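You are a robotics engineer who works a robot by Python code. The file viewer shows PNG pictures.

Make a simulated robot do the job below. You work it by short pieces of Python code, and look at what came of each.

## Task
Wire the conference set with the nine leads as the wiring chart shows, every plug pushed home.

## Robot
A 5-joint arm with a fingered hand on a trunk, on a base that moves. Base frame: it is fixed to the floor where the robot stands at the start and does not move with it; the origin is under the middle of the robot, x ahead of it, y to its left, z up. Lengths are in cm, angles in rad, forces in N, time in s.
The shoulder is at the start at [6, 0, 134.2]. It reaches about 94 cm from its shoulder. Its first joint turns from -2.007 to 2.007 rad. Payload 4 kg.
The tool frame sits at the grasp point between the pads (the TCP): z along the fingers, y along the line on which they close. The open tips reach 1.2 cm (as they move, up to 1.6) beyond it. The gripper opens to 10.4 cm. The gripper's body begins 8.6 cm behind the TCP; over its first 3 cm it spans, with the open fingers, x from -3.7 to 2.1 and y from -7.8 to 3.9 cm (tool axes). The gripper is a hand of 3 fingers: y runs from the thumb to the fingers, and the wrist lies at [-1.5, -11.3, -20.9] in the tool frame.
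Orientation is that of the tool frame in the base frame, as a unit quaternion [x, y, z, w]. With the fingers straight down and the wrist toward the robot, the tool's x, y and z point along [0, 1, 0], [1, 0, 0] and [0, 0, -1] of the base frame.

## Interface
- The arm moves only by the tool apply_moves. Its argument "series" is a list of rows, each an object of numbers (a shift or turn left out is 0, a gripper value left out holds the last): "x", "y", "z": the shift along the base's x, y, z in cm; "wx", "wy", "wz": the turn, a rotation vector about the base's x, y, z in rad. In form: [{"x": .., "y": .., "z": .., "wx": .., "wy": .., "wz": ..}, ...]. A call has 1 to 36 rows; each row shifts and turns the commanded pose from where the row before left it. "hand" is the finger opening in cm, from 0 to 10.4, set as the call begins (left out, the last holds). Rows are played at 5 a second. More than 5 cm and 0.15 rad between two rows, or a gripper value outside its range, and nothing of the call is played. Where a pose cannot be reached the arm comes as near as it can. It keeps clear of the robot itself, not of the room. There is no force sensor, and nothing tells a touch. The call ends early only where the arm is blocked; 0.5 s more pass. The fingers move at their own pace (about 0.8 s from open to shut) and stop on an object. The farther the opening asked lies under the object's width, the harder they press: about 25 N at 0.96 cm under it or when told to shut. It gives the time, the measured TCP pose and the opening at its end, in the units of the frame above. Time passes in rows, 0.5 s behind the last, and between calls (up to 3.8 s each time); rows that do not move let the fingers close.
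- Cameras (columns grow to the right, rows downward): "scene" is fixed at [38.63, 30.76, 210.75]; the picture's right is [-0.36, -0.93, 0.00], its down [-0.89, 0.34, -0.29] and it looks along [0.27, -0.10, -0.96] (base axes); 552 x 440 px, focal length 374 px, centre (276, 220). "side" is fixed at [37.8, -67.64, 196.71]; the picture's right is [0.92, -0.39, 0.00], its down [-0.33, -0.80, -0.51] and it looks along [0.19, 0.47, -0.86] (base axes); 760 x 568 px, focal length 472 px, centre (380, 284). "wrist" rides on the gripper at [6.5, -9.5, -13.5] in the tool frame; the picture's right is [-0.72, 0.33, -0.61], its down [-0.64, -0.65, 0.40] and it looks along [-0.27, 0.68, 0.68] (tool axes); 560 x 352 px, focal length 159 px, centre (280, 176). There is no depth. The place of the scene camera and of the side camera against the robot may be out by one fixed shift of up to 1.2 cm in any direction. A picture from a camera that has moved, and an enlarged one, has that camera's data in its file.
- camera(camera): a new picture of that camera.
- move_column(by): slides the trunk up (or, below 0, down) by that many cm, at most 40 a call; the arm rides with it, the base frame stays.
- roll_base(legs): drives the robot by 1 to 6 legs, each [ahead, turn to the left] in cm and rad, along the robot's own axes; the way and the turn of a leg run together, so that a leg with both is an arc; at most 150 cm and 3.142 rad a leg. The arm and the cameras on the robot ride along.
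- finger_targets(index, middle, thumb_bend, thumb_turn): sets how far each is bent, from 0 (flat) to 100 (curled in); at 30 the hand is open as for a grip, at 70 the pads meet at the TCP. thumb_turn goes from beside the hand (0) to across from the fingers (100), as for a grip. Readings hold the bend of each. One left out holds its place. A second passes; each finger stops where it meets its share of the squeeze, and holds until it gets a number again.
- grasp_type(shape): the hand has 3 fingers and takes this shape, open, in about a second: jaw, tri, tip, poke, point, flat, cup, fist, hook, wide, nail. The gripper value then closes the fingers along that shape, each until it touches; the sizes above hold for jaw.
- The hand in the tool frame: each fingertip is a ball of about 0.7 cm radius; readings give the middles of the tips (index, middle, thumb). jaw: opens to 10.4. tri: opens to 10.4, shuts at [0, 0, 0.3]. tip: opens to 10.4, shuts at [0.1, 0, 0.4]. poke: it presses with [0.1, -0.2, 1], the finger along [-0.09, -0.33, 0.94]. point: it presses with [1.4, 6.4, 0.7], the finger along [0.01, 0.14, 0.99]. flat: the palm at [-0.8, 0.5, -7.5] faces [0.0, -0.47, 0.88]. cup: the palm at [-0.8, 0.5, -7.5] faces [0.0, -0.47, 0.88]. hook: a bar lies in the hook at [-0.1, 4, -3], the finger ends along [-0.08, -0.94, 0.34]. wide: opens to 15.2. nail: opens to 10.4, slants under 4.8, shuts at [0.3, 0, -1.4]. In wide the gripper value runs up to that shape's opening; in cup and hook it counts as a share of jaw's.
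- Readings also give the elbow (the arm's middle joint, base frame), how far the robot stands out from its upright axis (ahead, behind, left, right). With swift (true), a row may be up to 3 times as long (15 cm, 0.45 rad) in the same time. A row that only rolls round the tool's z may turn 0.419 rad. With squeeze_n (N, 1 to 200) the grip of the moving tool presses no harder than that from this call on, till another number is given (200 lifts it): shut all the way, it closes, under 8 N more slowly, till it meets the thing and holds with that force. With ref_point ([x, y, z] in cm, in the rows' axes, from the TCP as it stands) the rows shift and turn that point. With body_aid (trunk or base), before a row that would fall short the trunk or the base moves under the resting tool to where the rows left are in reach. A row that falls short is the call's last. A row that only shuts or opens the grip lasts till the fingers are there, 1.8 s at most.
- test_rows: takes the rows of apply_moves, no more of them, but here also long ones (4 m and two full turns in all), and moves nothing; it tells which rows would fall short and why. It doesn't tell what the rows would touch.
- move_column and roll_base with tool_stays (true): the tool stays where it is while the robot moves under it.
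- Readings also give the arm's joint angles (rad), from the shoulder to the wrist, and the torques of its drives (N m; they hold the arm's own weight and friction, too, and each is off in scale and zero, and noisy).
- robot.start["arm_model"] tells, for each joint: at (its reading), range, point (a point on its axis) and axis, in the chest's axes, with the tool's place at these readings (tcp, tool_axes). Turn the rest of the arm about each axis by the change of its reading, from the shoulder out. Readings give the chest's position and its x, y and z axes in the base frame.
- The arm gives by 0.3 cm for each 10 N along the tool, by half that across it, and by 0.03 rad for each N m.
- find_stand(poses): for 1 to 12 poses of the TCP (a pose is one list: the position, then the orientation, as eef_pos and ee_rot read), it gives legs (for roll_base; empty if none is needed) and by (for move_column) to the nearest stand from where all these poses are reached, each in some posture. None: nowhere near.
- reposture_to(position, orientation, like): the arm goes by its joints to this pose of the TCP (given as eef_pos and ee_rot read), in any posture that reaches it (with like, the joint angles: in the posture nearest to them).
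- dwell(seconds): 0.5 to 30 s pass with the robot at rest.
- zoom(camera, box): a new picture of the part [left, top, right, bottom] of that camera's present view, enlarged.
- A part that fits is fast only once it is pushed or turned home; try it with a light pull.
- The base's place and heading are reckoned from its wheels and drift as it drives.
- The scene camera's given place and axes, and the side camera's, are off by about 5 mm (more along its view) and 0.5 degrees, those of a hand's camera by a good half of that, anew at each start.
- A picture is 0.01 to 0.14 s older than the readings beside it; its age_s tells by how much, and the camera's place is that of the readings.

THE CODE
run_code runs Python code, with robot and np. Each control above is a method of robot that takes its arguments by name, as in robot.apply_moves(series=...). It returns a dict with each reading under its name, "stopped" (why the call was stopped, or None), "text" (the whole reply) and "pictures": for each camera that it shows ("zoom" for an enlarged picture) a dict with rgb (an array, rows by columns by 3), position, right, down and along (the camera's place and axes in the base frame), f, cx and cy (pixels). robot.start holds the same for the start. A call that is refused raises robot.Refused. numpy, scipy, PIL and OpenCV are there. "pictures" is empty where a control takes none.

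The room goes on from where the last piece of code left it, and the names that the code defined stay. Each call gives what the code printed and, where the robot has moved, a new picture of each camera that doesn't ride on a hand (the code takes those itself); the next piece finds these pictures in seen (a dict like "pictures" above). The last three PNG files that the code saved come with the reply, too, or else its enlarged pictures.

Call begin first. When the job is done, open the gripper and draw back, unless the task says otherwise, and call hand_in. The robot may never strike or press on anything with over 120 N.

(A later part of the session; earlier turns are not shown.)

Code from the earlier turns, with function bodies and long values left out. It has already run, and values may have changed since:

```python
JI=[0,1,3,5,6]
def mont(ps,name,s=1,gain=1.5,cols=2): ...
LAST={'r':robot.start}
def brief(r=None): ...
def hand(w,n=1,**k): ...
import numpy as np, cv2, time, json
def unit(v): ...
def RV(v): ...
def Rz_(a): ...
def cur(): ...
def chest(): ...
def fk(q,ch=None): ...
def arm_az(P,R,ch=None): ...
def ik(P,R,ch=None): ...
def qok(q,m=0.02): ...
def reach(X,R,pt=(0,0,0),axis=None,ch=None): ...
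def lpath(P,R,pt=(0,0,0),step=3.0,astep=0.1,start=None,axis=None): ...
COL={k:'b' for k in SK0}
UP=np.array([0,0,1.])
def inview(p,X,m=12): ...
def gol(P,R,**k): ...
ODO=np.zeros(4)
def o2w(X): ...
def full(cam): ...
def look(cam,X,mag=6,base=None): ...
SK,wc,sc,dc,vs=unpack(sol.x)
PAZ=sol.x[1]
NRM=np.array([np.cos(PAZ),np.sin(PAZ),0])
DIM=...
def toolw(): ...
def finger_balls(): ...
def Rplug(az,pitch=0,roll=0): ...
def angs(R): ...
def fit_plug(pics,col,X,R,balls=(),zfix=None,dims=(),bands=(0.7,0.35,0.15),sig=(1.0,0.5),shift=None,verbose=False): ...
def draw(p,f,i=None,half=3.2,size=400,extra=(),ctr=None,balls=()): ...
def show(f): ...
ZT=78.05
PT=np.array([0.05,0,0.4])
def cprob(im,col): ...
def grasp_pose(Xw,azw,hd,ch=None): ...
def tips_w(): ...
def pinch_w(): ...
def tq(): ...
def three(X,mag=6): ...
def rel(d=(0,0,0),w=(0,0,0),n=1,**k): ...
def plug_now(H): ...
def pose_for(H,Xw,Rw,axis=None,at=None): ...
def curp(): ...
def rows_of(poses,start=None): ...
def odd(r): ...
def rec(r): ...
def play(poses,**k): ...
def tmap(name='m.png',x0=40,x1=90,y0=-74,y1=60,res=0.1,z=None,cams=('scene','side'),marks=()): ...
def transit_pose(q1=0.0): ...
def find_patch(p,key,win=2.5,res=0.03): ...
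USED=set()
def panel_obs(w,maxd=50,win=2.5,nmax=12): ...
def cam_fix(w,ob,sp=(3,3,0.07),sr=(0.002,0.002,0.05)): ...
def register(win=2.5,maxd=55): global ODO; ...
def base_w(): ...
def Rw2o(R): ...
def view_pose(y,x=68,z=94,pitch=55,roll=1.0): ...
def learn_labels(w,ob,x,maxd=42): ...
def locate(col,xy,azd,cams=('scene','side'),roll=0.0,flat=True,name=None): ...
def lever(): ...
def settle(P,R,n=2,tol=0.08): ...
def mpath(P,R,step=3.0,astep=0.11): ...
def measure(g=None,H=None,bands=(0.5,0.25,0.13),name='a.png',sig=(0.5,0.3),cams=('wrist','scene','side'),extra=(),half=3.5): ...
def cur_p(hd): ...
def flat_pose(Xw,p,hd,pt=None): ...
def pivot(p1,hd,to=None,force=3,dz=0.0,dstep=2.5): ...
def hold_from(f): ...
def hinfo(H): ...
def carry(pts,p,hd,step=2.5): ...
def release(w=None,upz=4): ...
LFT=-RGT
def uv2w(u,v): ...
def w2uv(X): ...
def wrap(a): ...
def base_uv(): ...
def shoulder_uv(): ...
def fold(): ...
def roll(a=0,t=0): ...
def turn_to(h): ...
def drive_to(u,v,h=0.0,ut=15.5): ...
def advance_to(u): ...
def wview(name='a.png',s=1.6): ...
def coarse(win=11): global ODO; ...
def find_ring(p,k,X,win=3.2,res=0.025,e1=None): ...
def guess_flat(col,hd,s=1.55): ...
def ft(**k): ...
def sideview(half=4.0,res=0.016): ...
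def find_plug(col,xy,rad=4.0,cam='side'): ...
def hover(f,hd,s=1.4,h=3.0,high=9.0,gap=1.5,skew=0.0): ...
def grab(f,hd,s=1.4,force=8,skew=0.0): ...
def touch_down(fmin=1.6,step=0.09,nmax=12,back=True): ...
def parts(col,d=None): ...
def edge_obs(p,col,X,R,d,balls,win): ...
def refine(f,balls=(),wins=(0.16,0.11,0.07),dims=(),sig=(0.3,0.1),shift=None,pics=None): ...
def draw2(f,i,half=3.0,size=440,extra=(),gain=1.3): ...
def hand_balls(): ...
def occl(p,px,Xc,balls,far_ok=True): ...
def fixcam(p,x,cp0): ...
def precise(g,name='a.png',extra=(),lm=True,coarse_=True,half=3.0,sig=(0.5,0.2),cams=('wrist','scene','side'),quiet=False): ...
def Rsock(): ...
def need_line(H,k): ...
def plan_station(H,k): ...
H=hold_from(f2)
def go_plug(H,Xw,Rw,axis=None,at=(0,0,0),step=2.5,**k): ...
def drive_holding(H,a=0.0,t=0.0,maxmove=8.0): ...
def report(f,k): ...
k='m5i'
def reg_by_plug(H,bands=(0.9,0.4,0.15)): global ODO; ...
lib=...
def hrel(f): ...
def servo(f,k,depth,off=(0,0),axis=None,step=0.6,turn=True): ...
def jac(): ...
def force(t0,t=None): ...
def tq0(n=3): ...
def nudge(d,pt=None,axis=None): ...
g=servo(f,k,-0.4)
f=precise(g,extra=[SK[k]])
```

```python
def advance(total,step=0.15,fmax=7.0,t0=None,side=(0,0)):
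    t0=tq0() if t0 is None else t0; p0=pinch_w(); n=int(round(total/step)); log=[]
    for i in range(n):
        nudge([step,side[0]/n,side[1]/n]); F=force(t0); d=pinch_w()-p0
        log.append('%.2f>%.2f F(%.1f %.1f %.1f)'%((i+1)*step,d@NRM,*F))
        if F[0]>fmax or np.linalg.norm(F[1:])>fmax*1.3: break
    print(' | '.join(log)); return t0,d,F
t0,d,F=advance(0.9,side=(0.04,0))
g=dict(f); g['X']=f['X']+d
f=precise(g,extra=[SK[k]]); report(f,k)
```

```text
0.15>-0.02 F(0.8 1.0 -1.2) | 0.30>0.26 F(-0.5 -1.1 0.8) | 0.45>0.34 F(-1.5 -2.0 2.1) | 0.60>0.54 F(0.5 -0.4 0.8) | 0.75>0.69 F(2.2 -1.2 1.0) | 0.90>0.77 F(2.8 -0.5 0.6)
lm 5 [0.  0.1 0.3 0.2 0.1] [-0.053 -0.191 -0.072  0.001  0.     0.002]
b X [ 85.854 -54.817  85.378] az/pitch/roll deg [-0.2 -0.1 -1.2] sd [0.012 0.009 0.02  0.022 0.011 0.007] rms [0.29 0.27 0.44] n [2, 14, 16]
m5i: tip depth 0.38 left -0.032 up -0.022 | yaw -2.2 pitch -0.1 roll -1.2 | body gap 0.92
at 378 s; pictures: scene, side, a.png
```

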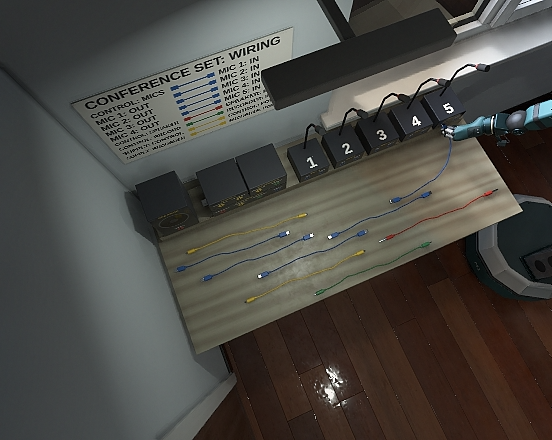

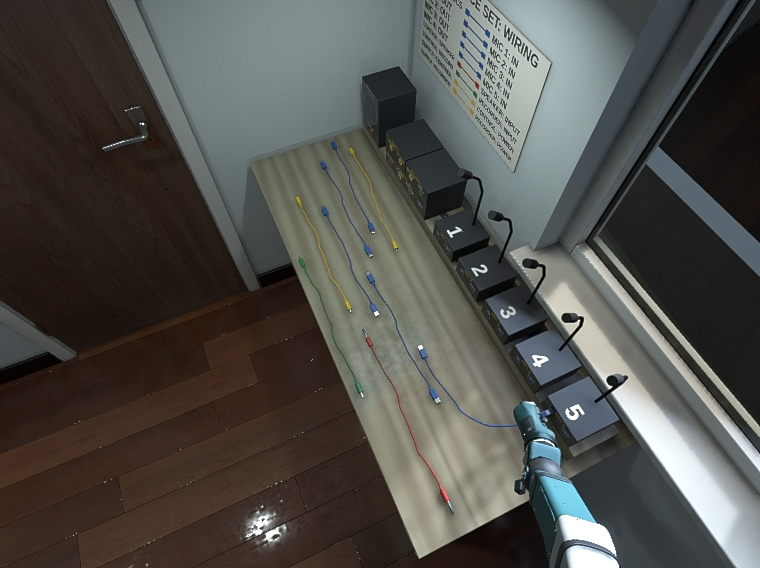

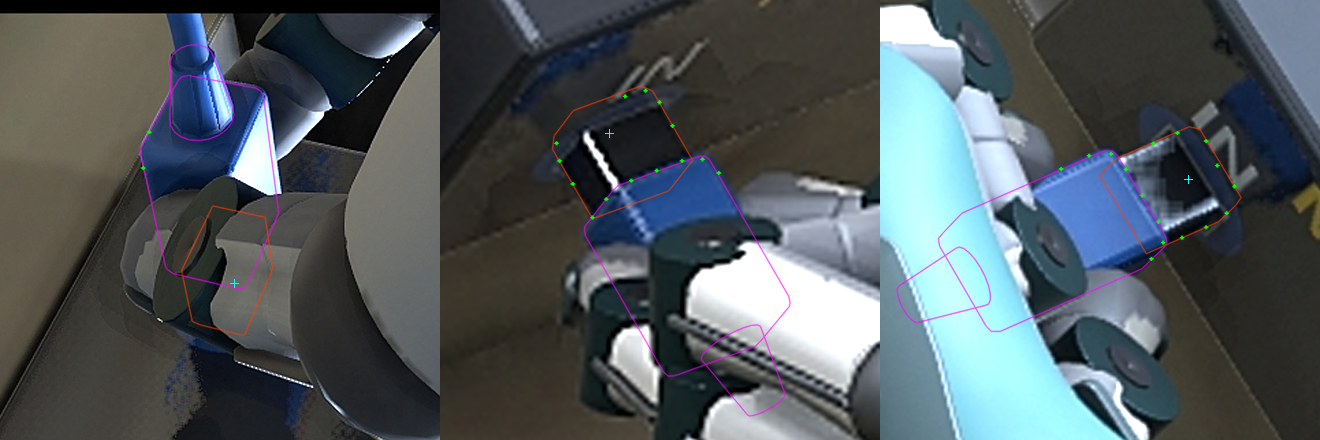

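```python
src=open('lib15.py').read()
src=src.replace("                if len(balls) and occl(","                if Xs@NRM>UPANEL-0.12 and Xs[2]>83: continue\n                if len(balls) and occl(")
UPANEL=float(SK['m1i']@NRM); open('lib15.py','w').write(src); exec(src)
t0,d,F=advance(1.65,fmax=15,t0=t0)
g=dict(f); g['X']=f['X']+NRM*min(d@NRM,0.9)
f=precise(g,extra=[SK[k]],coarse_=False); report(f,k); brief()
```

```text
0.15>0.12 F(5.4 0.5 -0.7) | 0.30>0.16 F(3.3 -0.0 -0.2) | 0.45>0.48 F(6.0 -0.2 -0.5) | 0.60>0.45 F(6.3 -0.8 0.7) | 0.75>0.53 F(7.3 -2.7 1.7) | 0.90>0.53 F(9.0 -1.0 1.1) | 1.05>0.57 F(11.4 -0.8 0.2) | 1.20>0.97 F(8.3 -0.5 -0.0) | 1.35>1.01 F(10.0 -0.6 -0.3) | 1.50>0.99 F(11.6 -1.0 0.1) | 1.65>1.03 F(13.9 -0.9 0.5)
lm 7 [0.1 0.3 0.9 0.3 0.3 0.3 0.1] [-0.178 -0.177 -0.143 -0.001  0.    -0.001]
b X [ 86.662 -54.738  85.551] az/pitch/roll deg [3.2 3.7 3.4] sd [0.03  0.029 0.085 0.031 0.041 0.026] rms [0.17 0.44 0.88] n [4, 2, 6]
m5i: tip depth 1.19 left 0.095 up 0.237 | yaw 1.2 pitch 3.7 roll 3.4 | body gap 0.11
t 384.0 pos [88.47, -54.33, 85.93] w 0.85 bend [66.0, 100.0, 66.0, 100.0] tips [[0.22, 1.22, 0.4], [-0.92, -0.28, -5.96], [0.18, -1.0, 0.28]] stop None
at 384 s; pictures: scene, side, a.png
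```

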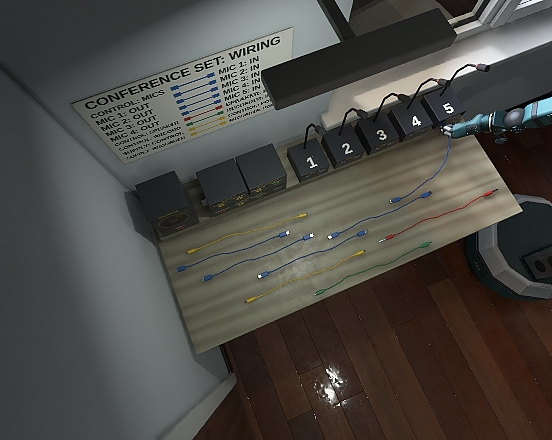

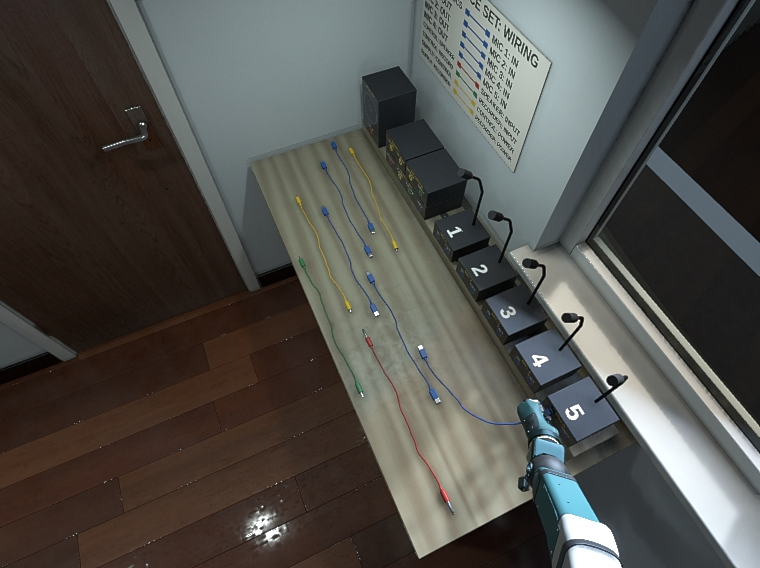

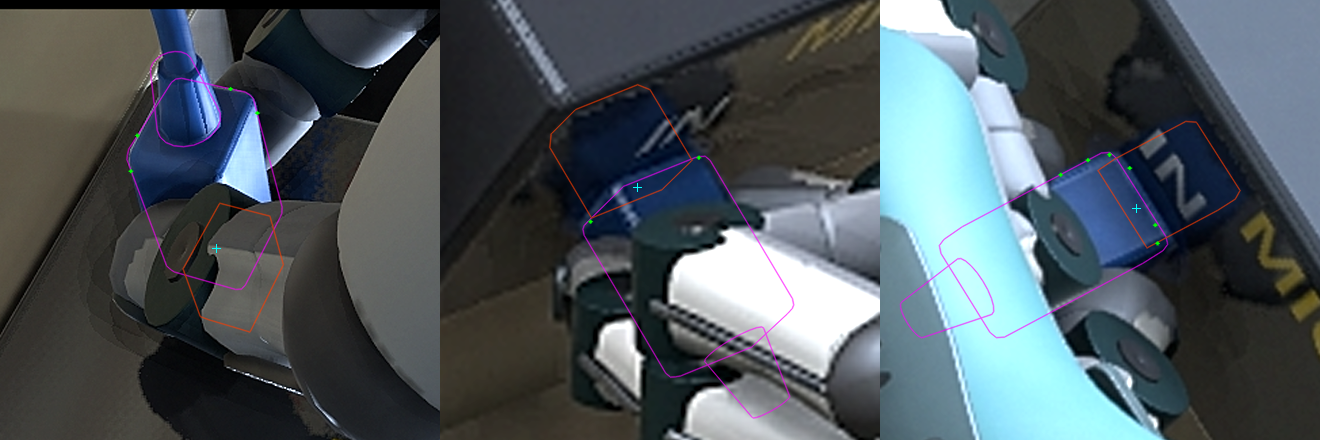

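```python
def pull_test(t0,fpull=3.0):
    p0=pinch_w(); log=[]; tot=0
    for i in range(12):
        F=force(t0); s=0.3 if F[0]>5 else 0.13
        nudge([-s,0,0]); tot+=s; F=force(t0); log.append('%.2f F%.1f'%((pinch_w()-p0)@NRM,F[0]))
        if F[0]<-fpull or (pinch_w()-p0)@NRM<-0.55: break
    print('pull',*log,sep=' | '); nudge([min(0.25,max(0,-F[0])*0.055),0,0])
def let_go(w=2.8):
    hand(w,squeeze_n=200); P,R=curp(); gol(P-R[:,2]*4.0+[0,0,0.5],R,step=1.0)
def seated(k,name='a.png'):
    col=COL[k]; g=dict(X=SK[k]-NRM*0.03,R=Rsock(),col=col,d=DIM[col]); pics=[look(c,SK[k]-NRM) for c in ('scene','side')]
    w=full('wrist')
    if inview(w,SK[k]-NRM): pics=[look('wrist',SK[k]-NRM,6,w)]+pics
    g['pics']=pics; f=refine(g,hand_balls(),wins=(0.25,0.15,0.08)); show(f); report(f,k)
    if name: mont([draw2(f,i,3.0,400,extra=[SK[k]],gain=1.6) for i in range(len(pics))],name,1,1,3)
    return f
pull_test(t0); let_go(); USED.add(k)
P,R=view_pose(-62,x=68,z=97,roll=0.8); play(mpath(P,R)); register(); f=seated(k)
tmap('b.png',y0=-74,y1=0,cams=('scene',))
```

```text
pull | -0.04 F8.0 | -0.04 F2.7 | -0.07 F1.1 | -0.09 F0.0 | -0.13 F-2.2 | -0.19 F-5.7
register ['m5i*', 'm4o', 'm4o*', 'm4i', 'm4i*', 'm3o', 'm3o*', 'm3i', 'm3i*'] err px [0.1 0.2 0.2 0.3 0.2 0.1 0.1 0.1 0.1] shift [-0.021 -0.133 -0.017] rot [-0.001  0.     0.001] ODO [-3.547 -1.086  0.     0.007]
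b X [ 86.73  -54.809  85.407] az/pitch/roll deg [ 2.  -0.5 -6.3] sd [0.022 0.011 0.029 0.014 0.013 0.005] rms [0.62 0.7  0.11] n [16, 13, 15]
m5i: tip depth 1.26 left -0.003 up -0.002 | yaw 0.1 pitch -0.5 roll -6.3 | body gap 0.04
at 394 s; pictures: scene, side, a.png, b.png
```

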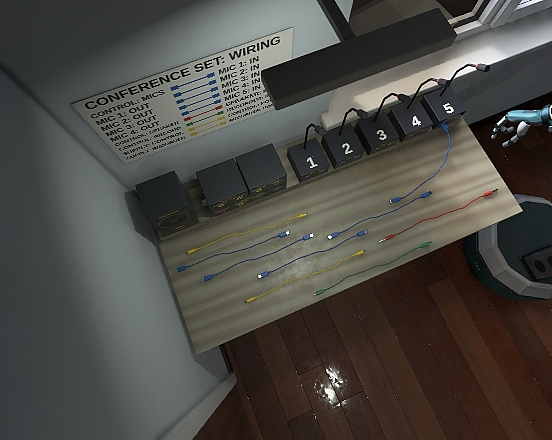

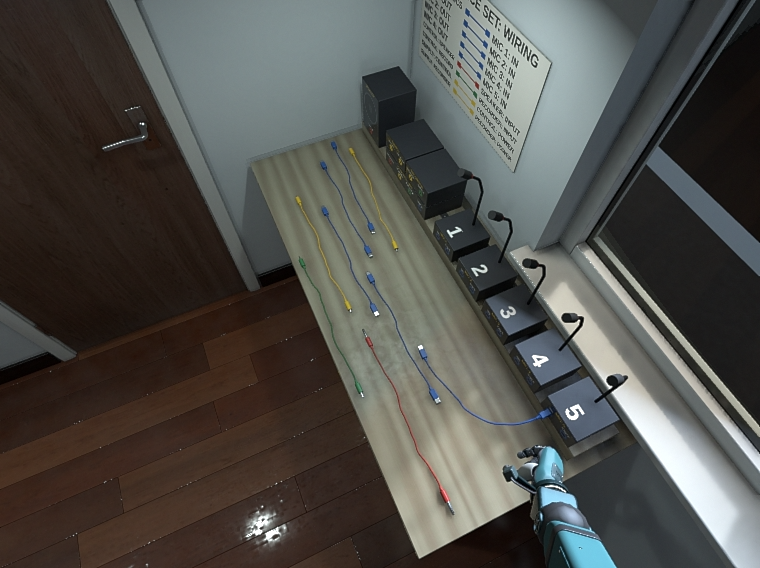

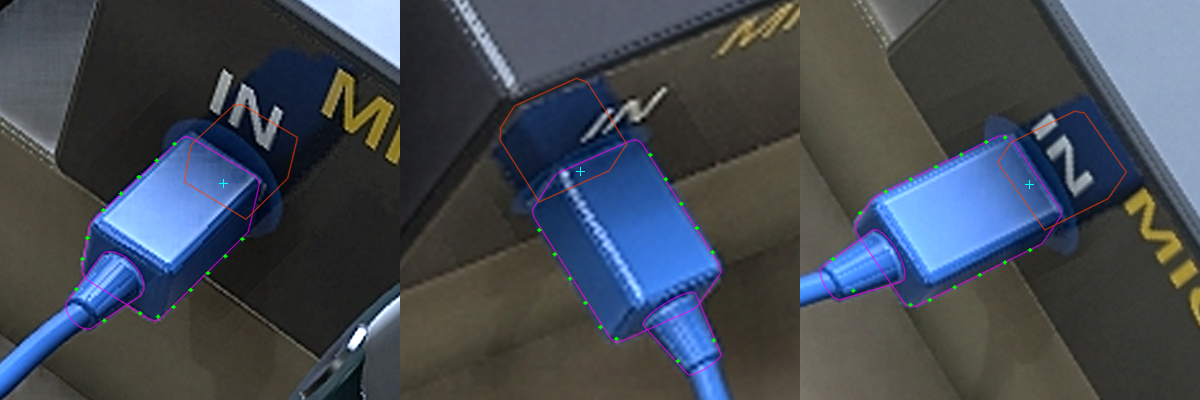

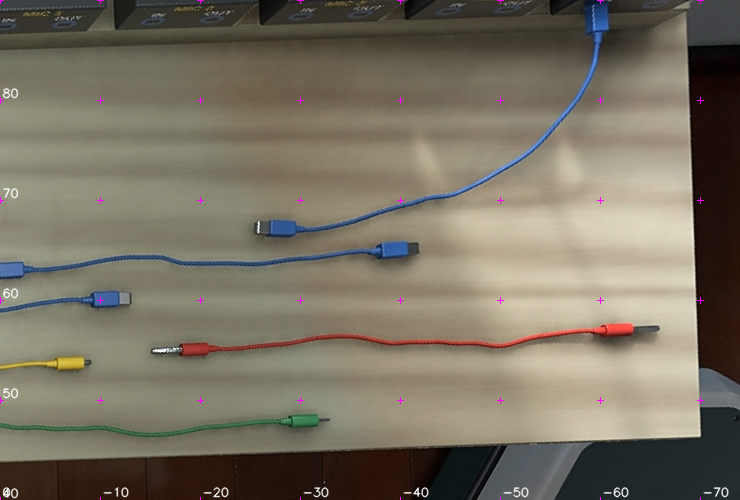

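```python
lib=r'''
def drive_to(v,h=0.0,ut=13.5):
    fold(); (u0,v0),h0=base_uv()
    if u0>ut+1.5:
        if abs(h0)>0.9: raise RuntimeError('heading')
        roll((ut-u0)/np.cos(h0))
    (u0,v0),h0=base_uv()
    if abs(v-v0)>0.5:
        hd_=-np.pi/2; bias=0.02*(hd_-h0)
        if abs(v-v0)>15:
            hd_=np.arctan2(v-v0,ut-u0); hd_=hd_-np.pi if hd_>0 else hd_
        turn_to(hd_-bias); roll((v-v0)/np.sin(base_uv()[1]))
    turn_to(h); print('base',base_uv())
def relocate(y=None,name=None):
    us,vs_=shoulder_uv()
    if y is None: y=float(np.clip(vs_,-55,30))
    for x in (64,67,70):
        P,R=view_pose(y,x=x,z=97,roll=1.1)
        if qok(ik(P,R)): break
    play(mpath(P,R)); coarse(); out=register(); print(base_uv(),shoulder_uv())
    if out is None: raise RuntimeError('registration failed')
    if name: wview(name,1.2)
'''
open('lib19.py','w').write(lib); exec(lib)
drive_to(7.5); relocate(-10,'a.png')
```

```text
base (array([7.411, 4.889]), np.float64(-0.02348287674862659))
1 0.99 [4.6 2.1]; 2 0.99 [4.6 2. ]; 3 0.94 [4.6 1.9]; 4 0.99 [4.6 1.9]; coarse 0.0
register ['r_in', 'r_in*', 'm1o', 'm1o*', 'm1i', 'm1i*', 'm2i', 'm2i*', 'm2o', 'm2o*', 'c_mic', 'c_mic*'] err px [0.2 0.2 0.  0.1 0.1 0.2 0.1 0.1 0.1 0.  0.4 0.4] shift [-0.128  0.063  0.026] rot [ 0.001 -0.001  0.002] ODO [0.952 0.782 0.    0.009]
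(array([11.979,  6.614]), np.float64(-0.022677532339588247)) [17.977  6.478]
at 418 s; pictures: scene, side, a.png
```

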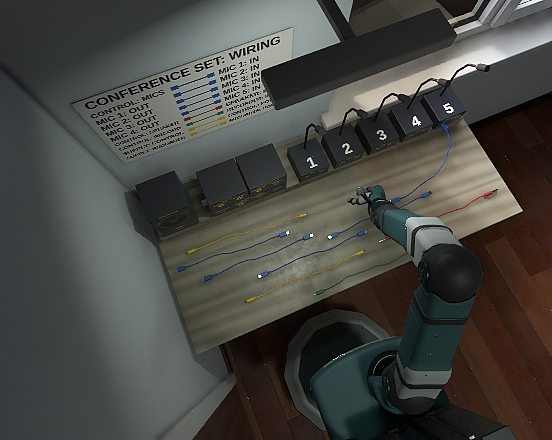

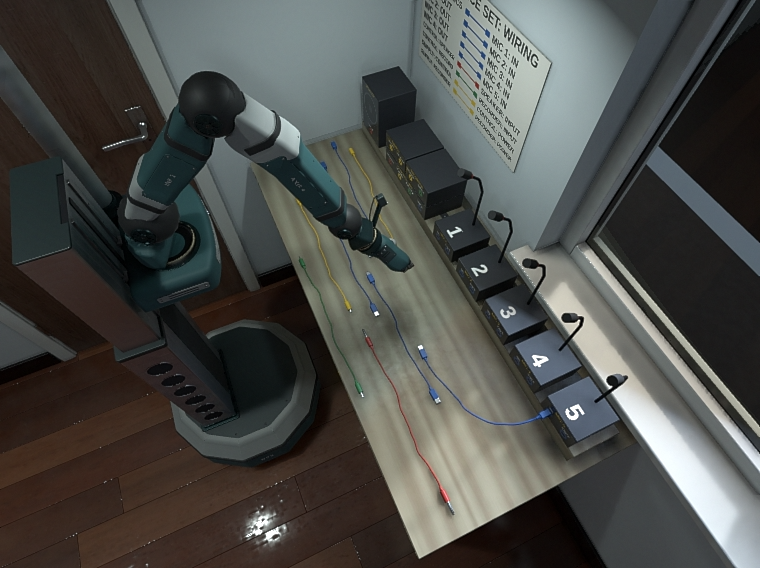

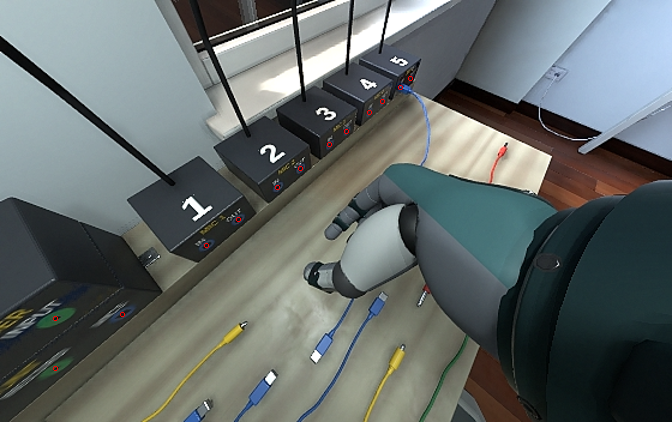

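```python
lib=r'''
def best_skew(f,hd,want=15,pmax=138):
    a=f['R'][:,0]; Xp=f['X']-a*1.4; Xp[2]=ZT+1
    for sk in np.arange(want,-9,-1.0):
        try: P,R,p=grasp_pose(Xp,np.arctan2(a[1],a[0])+hd*np.radians(sk),hd)
        except ValueError: continue
        if np.degrees(p)<=pmax: return sk
    raise RuntimeError('no grasp from here')
def take(f,hd,to=None,pend=39,want=15,name='b.png',s=1.4):
    sk=best_skew(f,hd,want); print('skew',sk)
    g=hover(f,hd,skew=sk,gap=1.7,s=s); grab(g,hd,force=10,skew=sk,s=s)
    if LAST['r']['grip_width']<0.3: raise RuntimeError('nothing in the fingers')
    pivot(np.radians(pend),hd,to=to,force=4)
    hand(0,squeeze_n=25); rel(n=2); g=guess_flat(f['col'],hd,s+0.05); rel([0,0,2],n=3); g['X']=g['X']+[0,0,2.0]
    f2=measure(g,name=name); H=hold_from(f2); hinfo(H); return H
'''
open('lib20.py','w').write(lib); exec(lib)
rel([0,0,8],n=3); rec(robot.move_column(by=-8)); print(chest()[0])
P,R=view_pose(5,x=60,z=100,pitch=75,roll=0.5); play(mpath(P,R))
f=locate('b',*find_plug('b',(67.2,-28)))
H=take(f,1,to=(71.5,-33)); plan_station(H,'m4o')
```

```text
[ 10.89   6.24 112.18]
found [ 67.2  -27.85  84.     0.9 ]
b X [ 67.205 -26.689  78.672] az/pitch/roll deg [87.7 -0.2 -1.8] sd [0.011 0.011 0.023 0.014 0.015 0.004] rms [0.1  0.08] n [1051, 1908]
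skew 13.0
p 136.4 q [ 0.591  0.893  0.     1.957  0.    -0.697 -1.051]
wrist sees it shifted by [-0.106 -0.149  0.02 ] n [7447] rms [0.05]
touch 0.86:0.6 0.88:-0.2 0.65:0.5 0.61:2.3
t 437.3 pos [65.71, -29.25, 79.03] w 1.2 bend [67.0, 97.0, 64.0, 100.0] tips [[0.12, 1.12, 0.41], [-0.79, -0.29, -5.32], [-0.05, -1.45, 0.26]] stop None
pivot [136.657 101.071] [38.91   3.736] [ 71.529 -33.017  78.938]
t 447.0 pos [69.93, -34.45, 79.15] w 0.69 bend [66.0, 98.0, 66.0, 100.0] tips [[0.1, 0.98, 0.49], [-0.83, -0.27, -5.5], [0.04, -1.48, 0.28]] stop None
b X [ 73.074 -32.583  81.133] az/pitch/roll deg [ 9.3 10.8  1.8] sd [0.011 0.01  0.026 0.018 0.009 0.004] rms [0.1  0.19 0.16] n [3125, 620, 1292]
in hand: X [ 1.132 -0.388  1.326] p 49.8 skew -5.4 roll 2.5
wrist [ 68.981 -36.231 100.139] psi -55.9 now -40.0 shoulder (np.float64(18.0), np.float64(6.6)) u for this v 40.0 dist 53.1
  u 24 v 30.1 dist 81.1  u 27 v 25.7 dist 75.8  u 30 v 21.3 dist 70.5
at 449 s; pictures: scene, side, b.png
```

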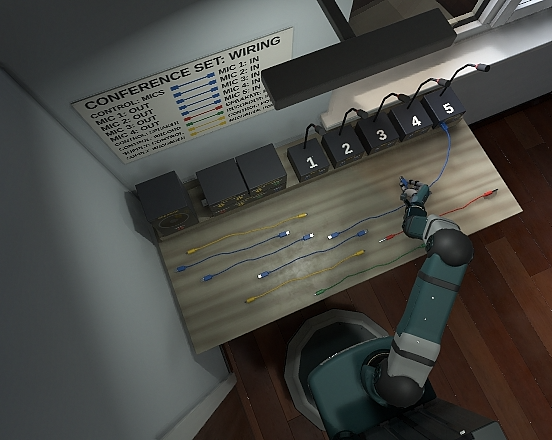

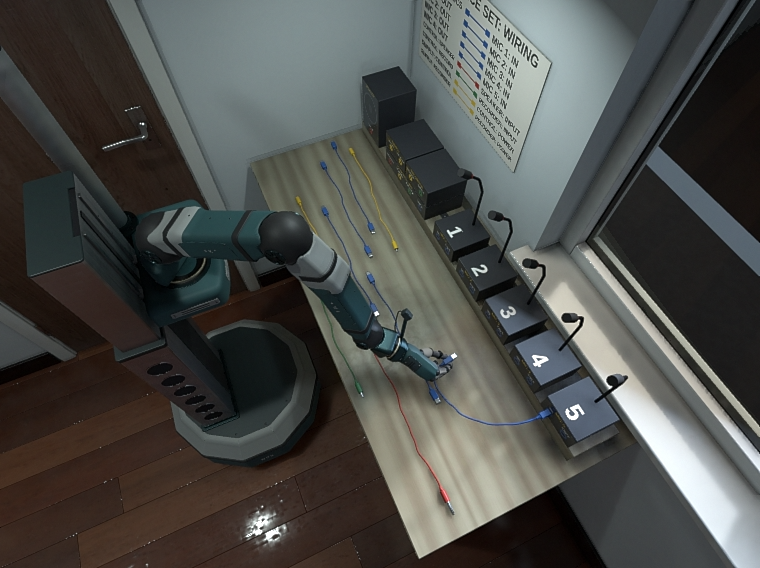

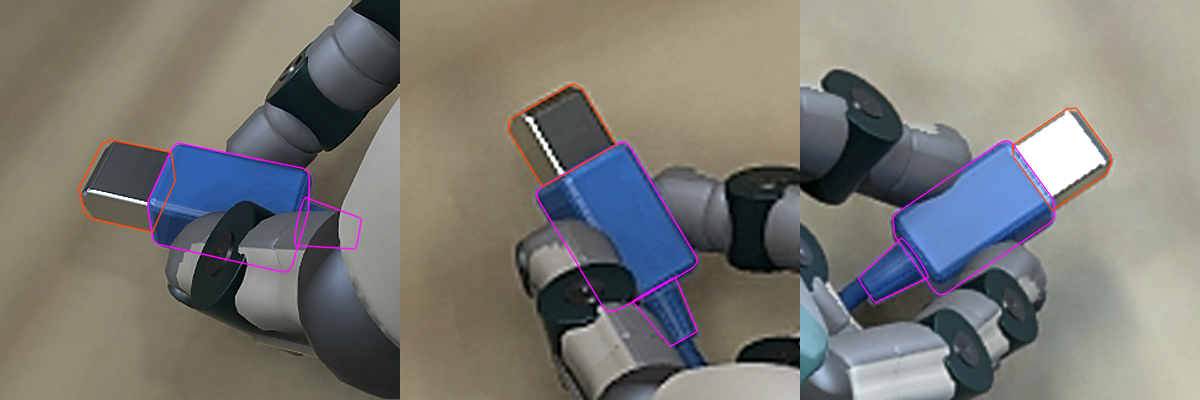

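```python
def repivot(H,hd,pend,to=None,force=4,name='b.png',press=0.1):
    p,az=cur_p(hd); X=pinch_w()
    if to is not None: X[:2]=to
    X[2]=ZT+1.35; carry([X],p,hd,step=1.0); hand(0,squeeze_n=force); touch_down(back=False)
    pivot(np.radians(pend),hd,force=force,dz=-press); print(tq())
    hand(0,squeeze_n=25); rel(n=2); g=guess_flat(H['col'],hd,1.5); rel([0,0,2],n=3); g['X']=g['X']+[0,0,2.0]
    f2=measure(g,name=name); H=hold_from(f2); hinfo(H); return H
H=repivot(H,1,27,to=(74,-33)); plan_station(H,'m4o')
```

```text
touch 1.31:0.0 1.32:-0.1 1.05:0.6 0.91:0.1 0.97:0.2 0.93:1.7
pivot [38.872  5.334] [27.229  1.377] [ 73.875 -32.911  78.861]
t 456.1 pos [72.24, -34.35, 79.0] w 0.71 bend [65.0, 98.0, 66.0, 100.0] tips [[0.15, 1.08, 0.47], [-0.93, -0.32, -5.51], [0.03, -1.32, 0.34]] stop None
[ -0.72 -17.12  -2.17  -0.25  -0.08]
b X [ 75.283 -32.547  80.966] az/pitch/roll deg [10.5 10.6 -2.3] sd [0.011 0.01  0.027 0.017 0.009 0.004] rms [0.09 0.18 0.18] n [2975, 621, 1216]
in hand: X [ 0.933 -0.509  1.443] p 38.2 skew -9.1 roll -0.5
wrist [ 67.107 -35.728  97.426] psi -52.7 now -40.7 shoulder (np.float64(18.0), np.float64(6.6)) u for this v 34.9 dist 55.2
  u 24 v 20.8 dist 72.6  u 27 v 16.9 dist 67.8  u 30 v 13.0 dist 63.0
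at 458 s; pictures: scene, side, b.png
```

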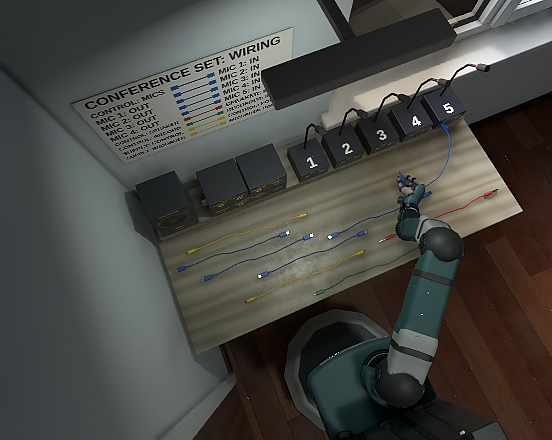

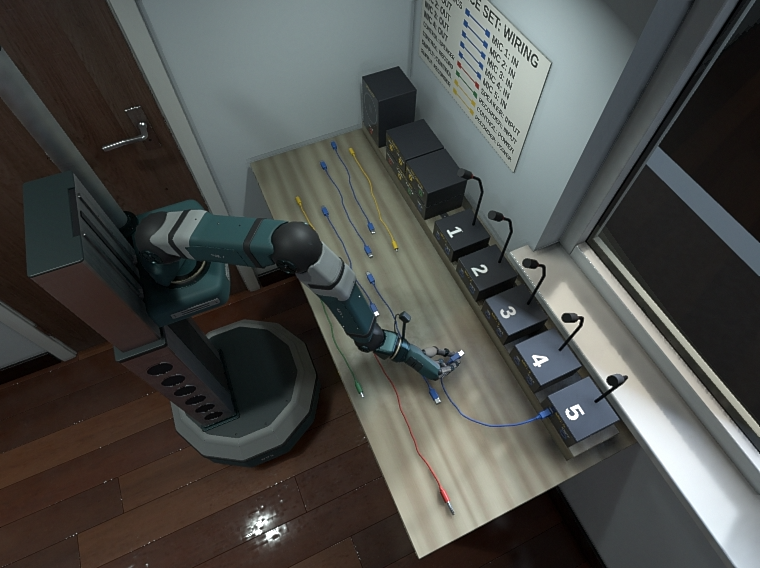

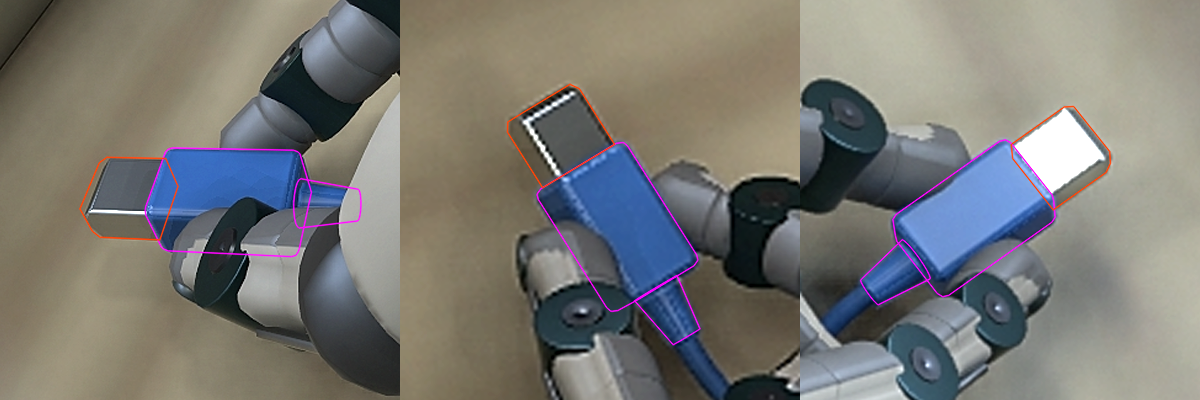

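```python
lib=r'''
def shift_base(H,u,v,umax=19.0,hfin=0.0):
    """bring the base centre to (u,v) with heading hfin while holding a plug"""
    (u0,v0),h0=base_uv()
    if abs(v-v0)>0.8:
        u1=min(u,umax); du=u1-u0; dv=v-v0; h=np.arctan2(dv,du); a=np.hypot(du,dv)
        if abs(h)>np.pi/2: h=wrap(h+np.pi); a=-a
        ps=wrap(arm_az(*cur())+ODO[3]-PAZ)
        assert abs(ps-h)<np.radians(104),(ps,h)
        drive_holding(H,t=wrap(h-h0)); drive_holding(H,a=a)
    d=wrap(hfin-base_uv()[1])
    if abs(d)>0.03: drive_holding(H,t=d)
def approach_base(H,u):
    (u0,v0),h0=base_uv()
    if abs(u-u0)>0.4: drive_holding(H,a=(u-u0)/np.cos(h0))
'''
open('lib21.py','w').write(lib); exec(lib)
go_plug(H,[73,-39,86.5],Rplug(np.radians(10)))
shift_base(H,22.5,14)
register(win=3.5); print(base_uv()); plan_station(H,'m4o'); wview('a.png',1.3)
```

```text
base (array([12.022,  6.713]), np.float64(0.8057049232108664)) shoulder [16.177 11.041]
base (array([19.109, 14.077]), np.float64(0.8077566519131127)) shoulder [23.256 18.413]
base (array([19.109, 14.087]), np.float64(0.00252646741611251)) shoulder [25.109 14.102]
register ['m3i', 'm3i*', 'm3o', 'm3o*', 'm4i', 'm4i*', 'm4o', 'm4o*', 'm5i*', 'm5o'] err px [  0.1 274.6   0.1 222.8   0.1   0.4   0.1   0.2   0.2   0.5] shift [-0.126  0.061 -0.041] rot [ 0.001  0.001 -0.001] ODO [0.846 0.887 0.    0.008]
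(array([19.017, 14.183]), np.float64(0.0018452414044469734))
wrist [ 67.107 -35.728  97.426] psi -52.7 now -49.9 shoulder (np.float64(25.0), np.float64(14.2)) u for this v 29.1 dist 64.5
  u 24 v 20.8 dist 72.6  u 27 v 16.9 dist 67.8  u 30 v 13.0 dist 63.0
at 504 s; pictures: scene, side, a.png
```

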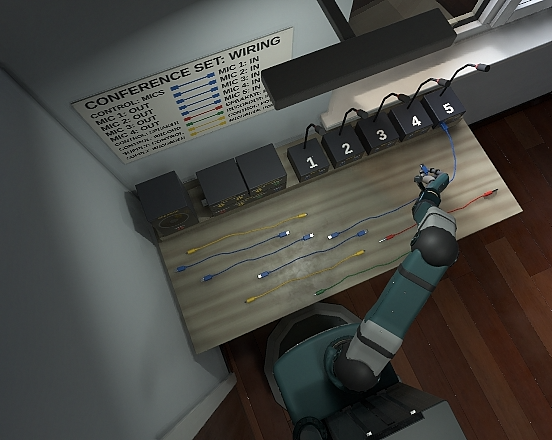

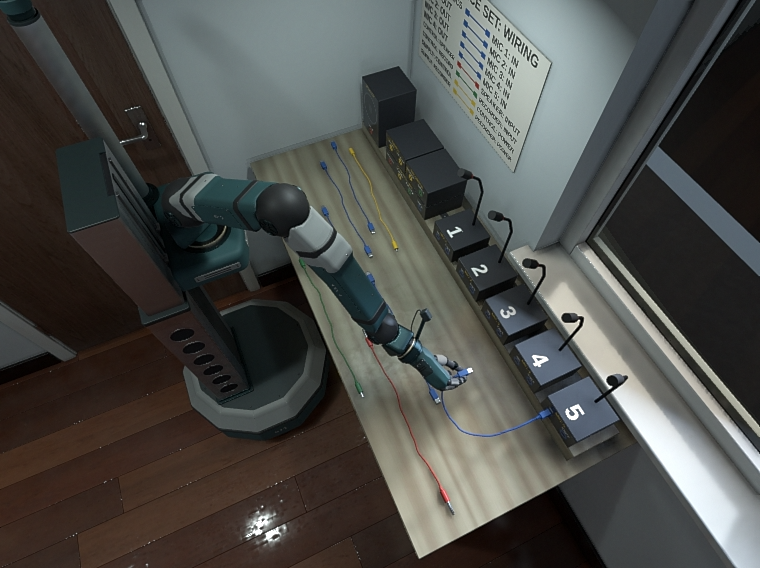

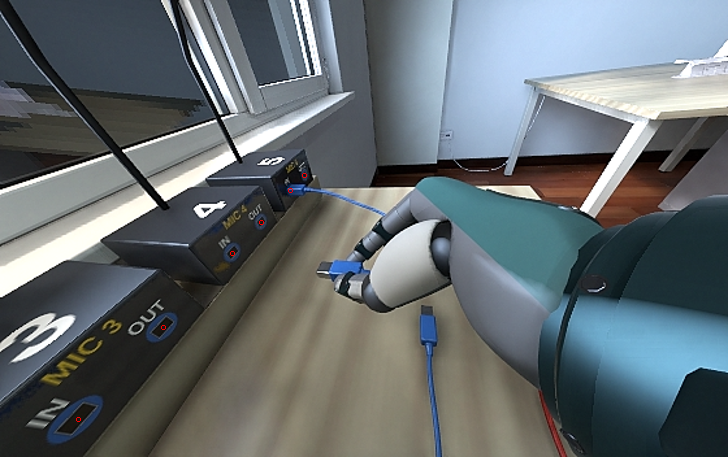

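```python
approach_base(H,22.0); register(win=2)
k='m4o'; go_plug(H,SK[k]-NRM*3.5,Rsock())
f=precise(plug_now(H),extra=[SK[k]],name=None); report(f,k); H=hold_from(f); hinfo(H); plan_station(H,k)
g=servo(f,k,-0.5); f=precise(g,extra=[SK[k]]); report(f,k)
```

```text
base (array([21.985, 14.067]), np.float64(0.00204516680176825)) shoulder [27.985 14.079]
register ['m3i', 'm3i*', 'm3o', 'm3o*', 'm4i', 'm4i*', 'm4o', 'm4o*', 'm5i*', 'm5o'] err px [0.5 0.5 0.3 0.2 0.2 0.1 0.1 0.3 0.3 0.4] shift [0.01  0.005 0.055] rot [ 0.     0.    -0.002] ODO [0.918 1.03  0.    0.006]
lm 6 [0.3 0.3 0.3 0.  0.2 0.1] [-0.024  0.049  0.002 -0.     0.001 -0.001]
b X [ 83.281 -46.992  85.648] az/pitch/roll deg [-7.6  8.4  1.8] sd [0.011 0.009 0.021 0.022 0.011 0.004] rms [0.43 0.89 0.38] n [13, 15, 21]
m4o: tip depth -1.95 left -0.687 up 0.440 | yaw -9.5 pitch 8.4 roll 1.8 | body gap 3.22
in hand: X [ 1.22  -0.197  1.571] p 47.1 skew -0.3 roll 1.9
wrist [ 66.991 -37.606  99.624] psi -49.1 now -53.1 shoulder (np.float64(28.1), np.float64(14.2)) u for this v 22.1 dist 69.6
  u 24 v 12.0 dist 66.8  u 27 v 8.5 dist 62.3  u 30 v 5.1 dist 57.8
lm 5 [0.  0.1 0.1 0.2 0.2] [ 0.03   0.073  0.08   0.001 -0.001  0.002]
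b X [ 84.698 -46.286  85.394] az/pitch/roll deg [ 0.1 -8.   0.3] sd [0.013 0.009 0.021 0.023 0.009 0.006] rms [0.39 0.36 0.5 ] n [16, 8, 16]
m4o: tip depth -0.49 left 0.142 up -0.186 | yaw -1.8 pitch -8.0 roll 0.3 | body gap 1.78
at 510 s; pictures: scene, side, a.png
```

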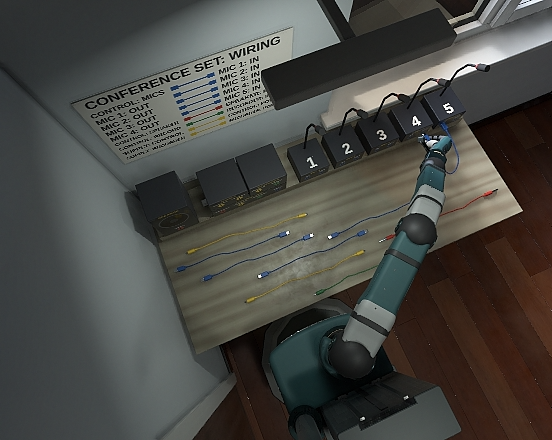

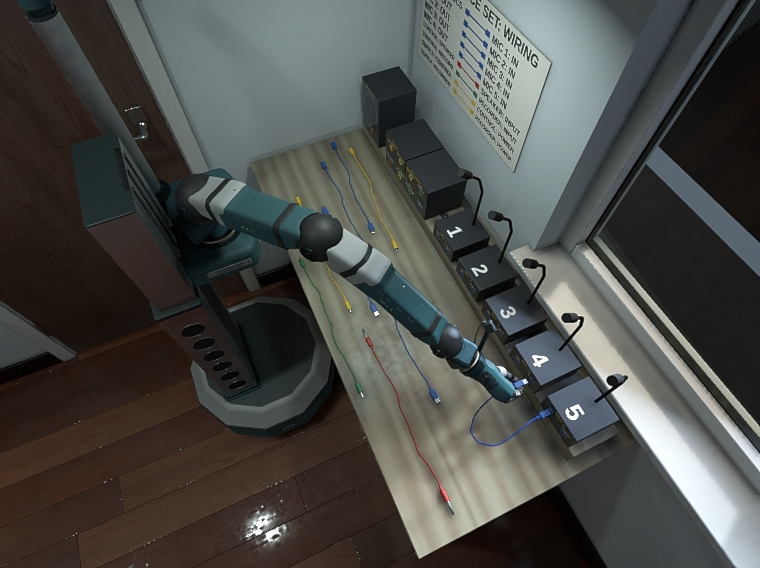

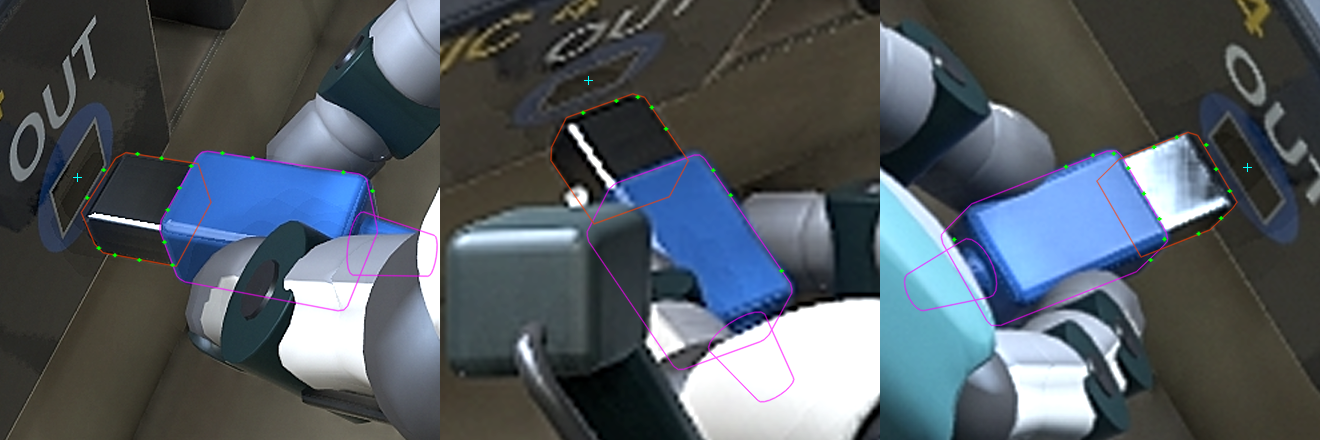

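```python
hinfo(hold_from(f))
g=servo(f,k,-0.5); f=precise(g,extra=[SK[k]],name=None); report(f,k); hinfo(hold_from(f))
g=servo(f,k,-0.35); f=precise(g,extra=[SK[k]]); report(f,k); hinfo(hold_from(f))
```

```text
in hand: X [ 1.06  -0.286  1.581] p 40.0 skew -1.6 roll 3.0
lm 5 [0.1 0.1 0.1 0.2 0.2] [ 0.04   0.096  0.081  0.001 -0.     0.001]
b X [ 84.699 -46.404  85.401] az/pitch/roll deg [-1.9 -3.1 -2.8] sd [0.011 0.009 0.019 0.019 0.008 0.005] rms [0.32 0.31 0.56] n [14, 14, 20]
m4o: tip depth -0.49 left -0.022 up -0.069 | yaw -3.9 pitch -3.1 roll -2.8 | body gap 1.78
in hand: X [ 1.037 -0.264  1.623] p 38.9 skew -2.0 roll 1.5
lm 4 [0.1 0.  0.1 0. ] [ 0.17   0.047 -0.019 -0.     0.     0.001]
b X [ 84.843 -46.348  85.412] az/pitch/roll deg [-1.9 -0.3 -1.3] sd [0.011 0.009 0.019 0.02  0.009 0.004] rms [0.25 0.3  0.49] n [14, 16, 20]
m4o: tip depth -0.34 left 0.030 up 0.007 | yaw -3.8 pitch -0.3 roll -1.3 | body gap 1.64
in hand: X [ 1.051 -0.268  1.624] p 40.8 skew -2.6 roll 2.0
at 512 s; pictures: scene, side, a.png
```

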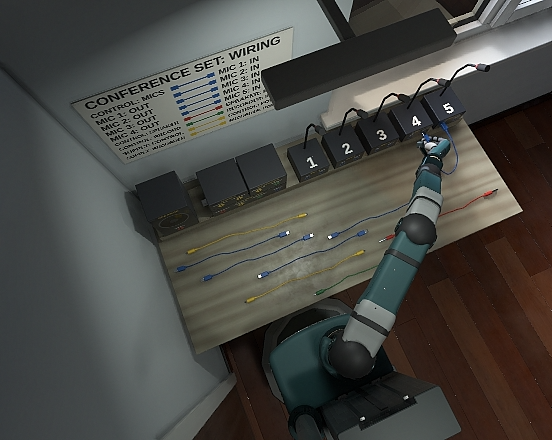

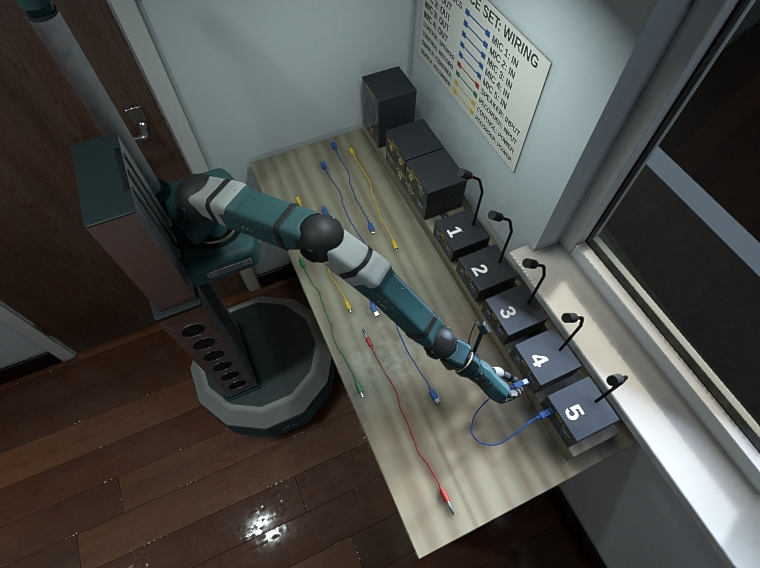

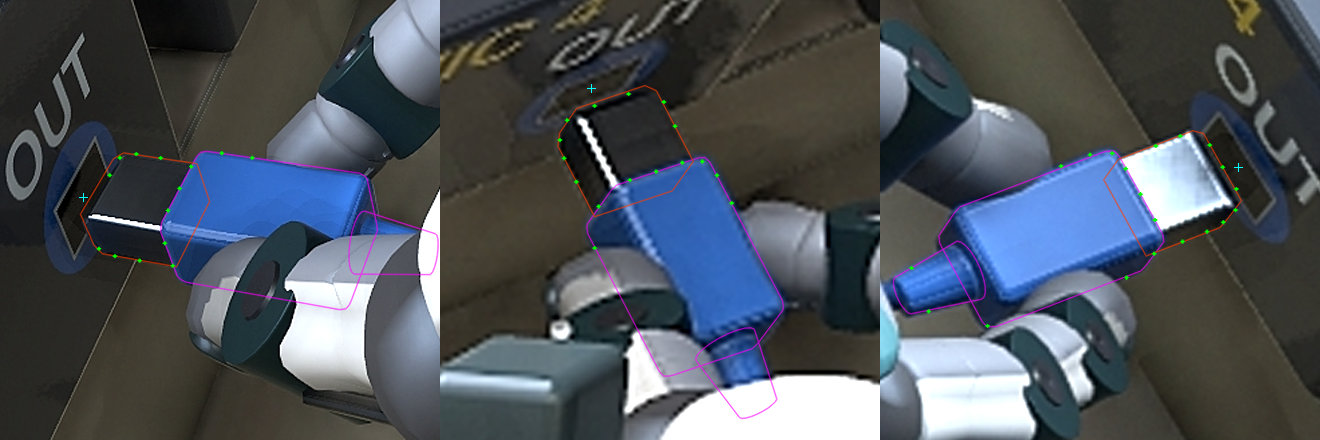

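```python
lib=r'''
def push_in(f,k,fstop=16.0,step=0.15):
    """returns (home?, t0)"""
    d0,_=report(f,k); gap=-(f['X']-SK[k])@NRM; t0=tq0(); p0=np.mean([pinch_w()],0); log=[]; ok=False; Fp=0; cmd=0; hist=[]
    for i in range(int((gap+1.7)/step)):
        s=step if (cmd<-d0[0]+0.5 or cmd>gap-0.7) else 0.25
        nudge([s,-d0[1] if i==0 else 0,-d0[2] if i==0 else 0]); cmd+=s; F=force(t0); d=(pinch_w()-p0)@NRM; hist.append(d)
        log.append('%.2f>%.2f F(%.0f %.0f %.0f)'%(cmd,d,*F))
        if F[0]>8 and d+d0[0]<0.22 and gap>1.0: log.append('BLOCKED AT MOUTH'); break
        if np.linalg.norm(F[1:])>12: log.append('SIDE FORCE'); break
        if F[0]>fstop-3 and min(hist[-2:])>gap-0.17: ok=True; break
        if F[0]>fstop+4: break
    print('gap %.2f:'%gap,' | '.join(log),'HOME' if ok else 'not home'); return ok,t0
def finish(k,t0,y=None):
    pull_test(t0); let_go(); USED.add(k)
    Pc,Rc=curp(); gol(Pc+Rz_(-ODO[3])@(-NRM*4+UP*6),Rc)
'''
open('lib22.py','w').write(lib); exec(lib)
ok,t0=push_in(f,k)
if ok: finish(k,t0); seated(k)
else: f=precise(plug_now(hold_from(f)),extra=[SK[k]],coarse_=False); report(f,k)
```

```text
m4o: tip depth -0.34 left 0.030 up 0.007 | yaw -3.8 pitch -0.3 roll -1.3 | body gap 1.64
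gap 1.64: 0.15>0.15 F(1 -1 -1) | 0.30>0.36 F(1 -1 -1) | 0.45>0.48 F(0 -0 -0) | 0.60>0.53 F(2 -0 -0) | 0.75>0.66 F(2 3 1) | 0.90>0.94 F(2 3 1) | 1.15>1.16 F(4 -0 -1) | 1.30>1.23 F(5 1 -1) | 1.45>1.28 F(5 3 0) | 1.60>1.36 F(4 3 2) | 1.75>1.40 F(9 1 -1) | 1.90>1.43 F(9 3 0) | 2.05>1.77 F(11 1 -2) | 2.20>1.87 F(9 3 1) | 2.35>1.90 F(10 2 -0) | 2.50>2.06 F(12 5 1) | 2.65>2.10 F(15 3 1) HOME
pull | -0.02 F10.8 | -0.08 F6.6 | -0.10 F-1.4 | -0.15 F-1.4 | -0.29 F-5.4
b X [ 86.424 -46.356  85.442] az/pitch/roll deg [1.8 0.6 1.8] sd [0.018 0.014 0.028 0.022 0.013 0.006] rms [0.42 0.26 0.53] n [17, 15, 17]
m4o: tip depth 1.24 left 0.052 up 0.058 | yaw -0.1 pitch 0.6 roll 1.8 | body gap 0.06
at 528 s; pictures: scene, side, a.png
```

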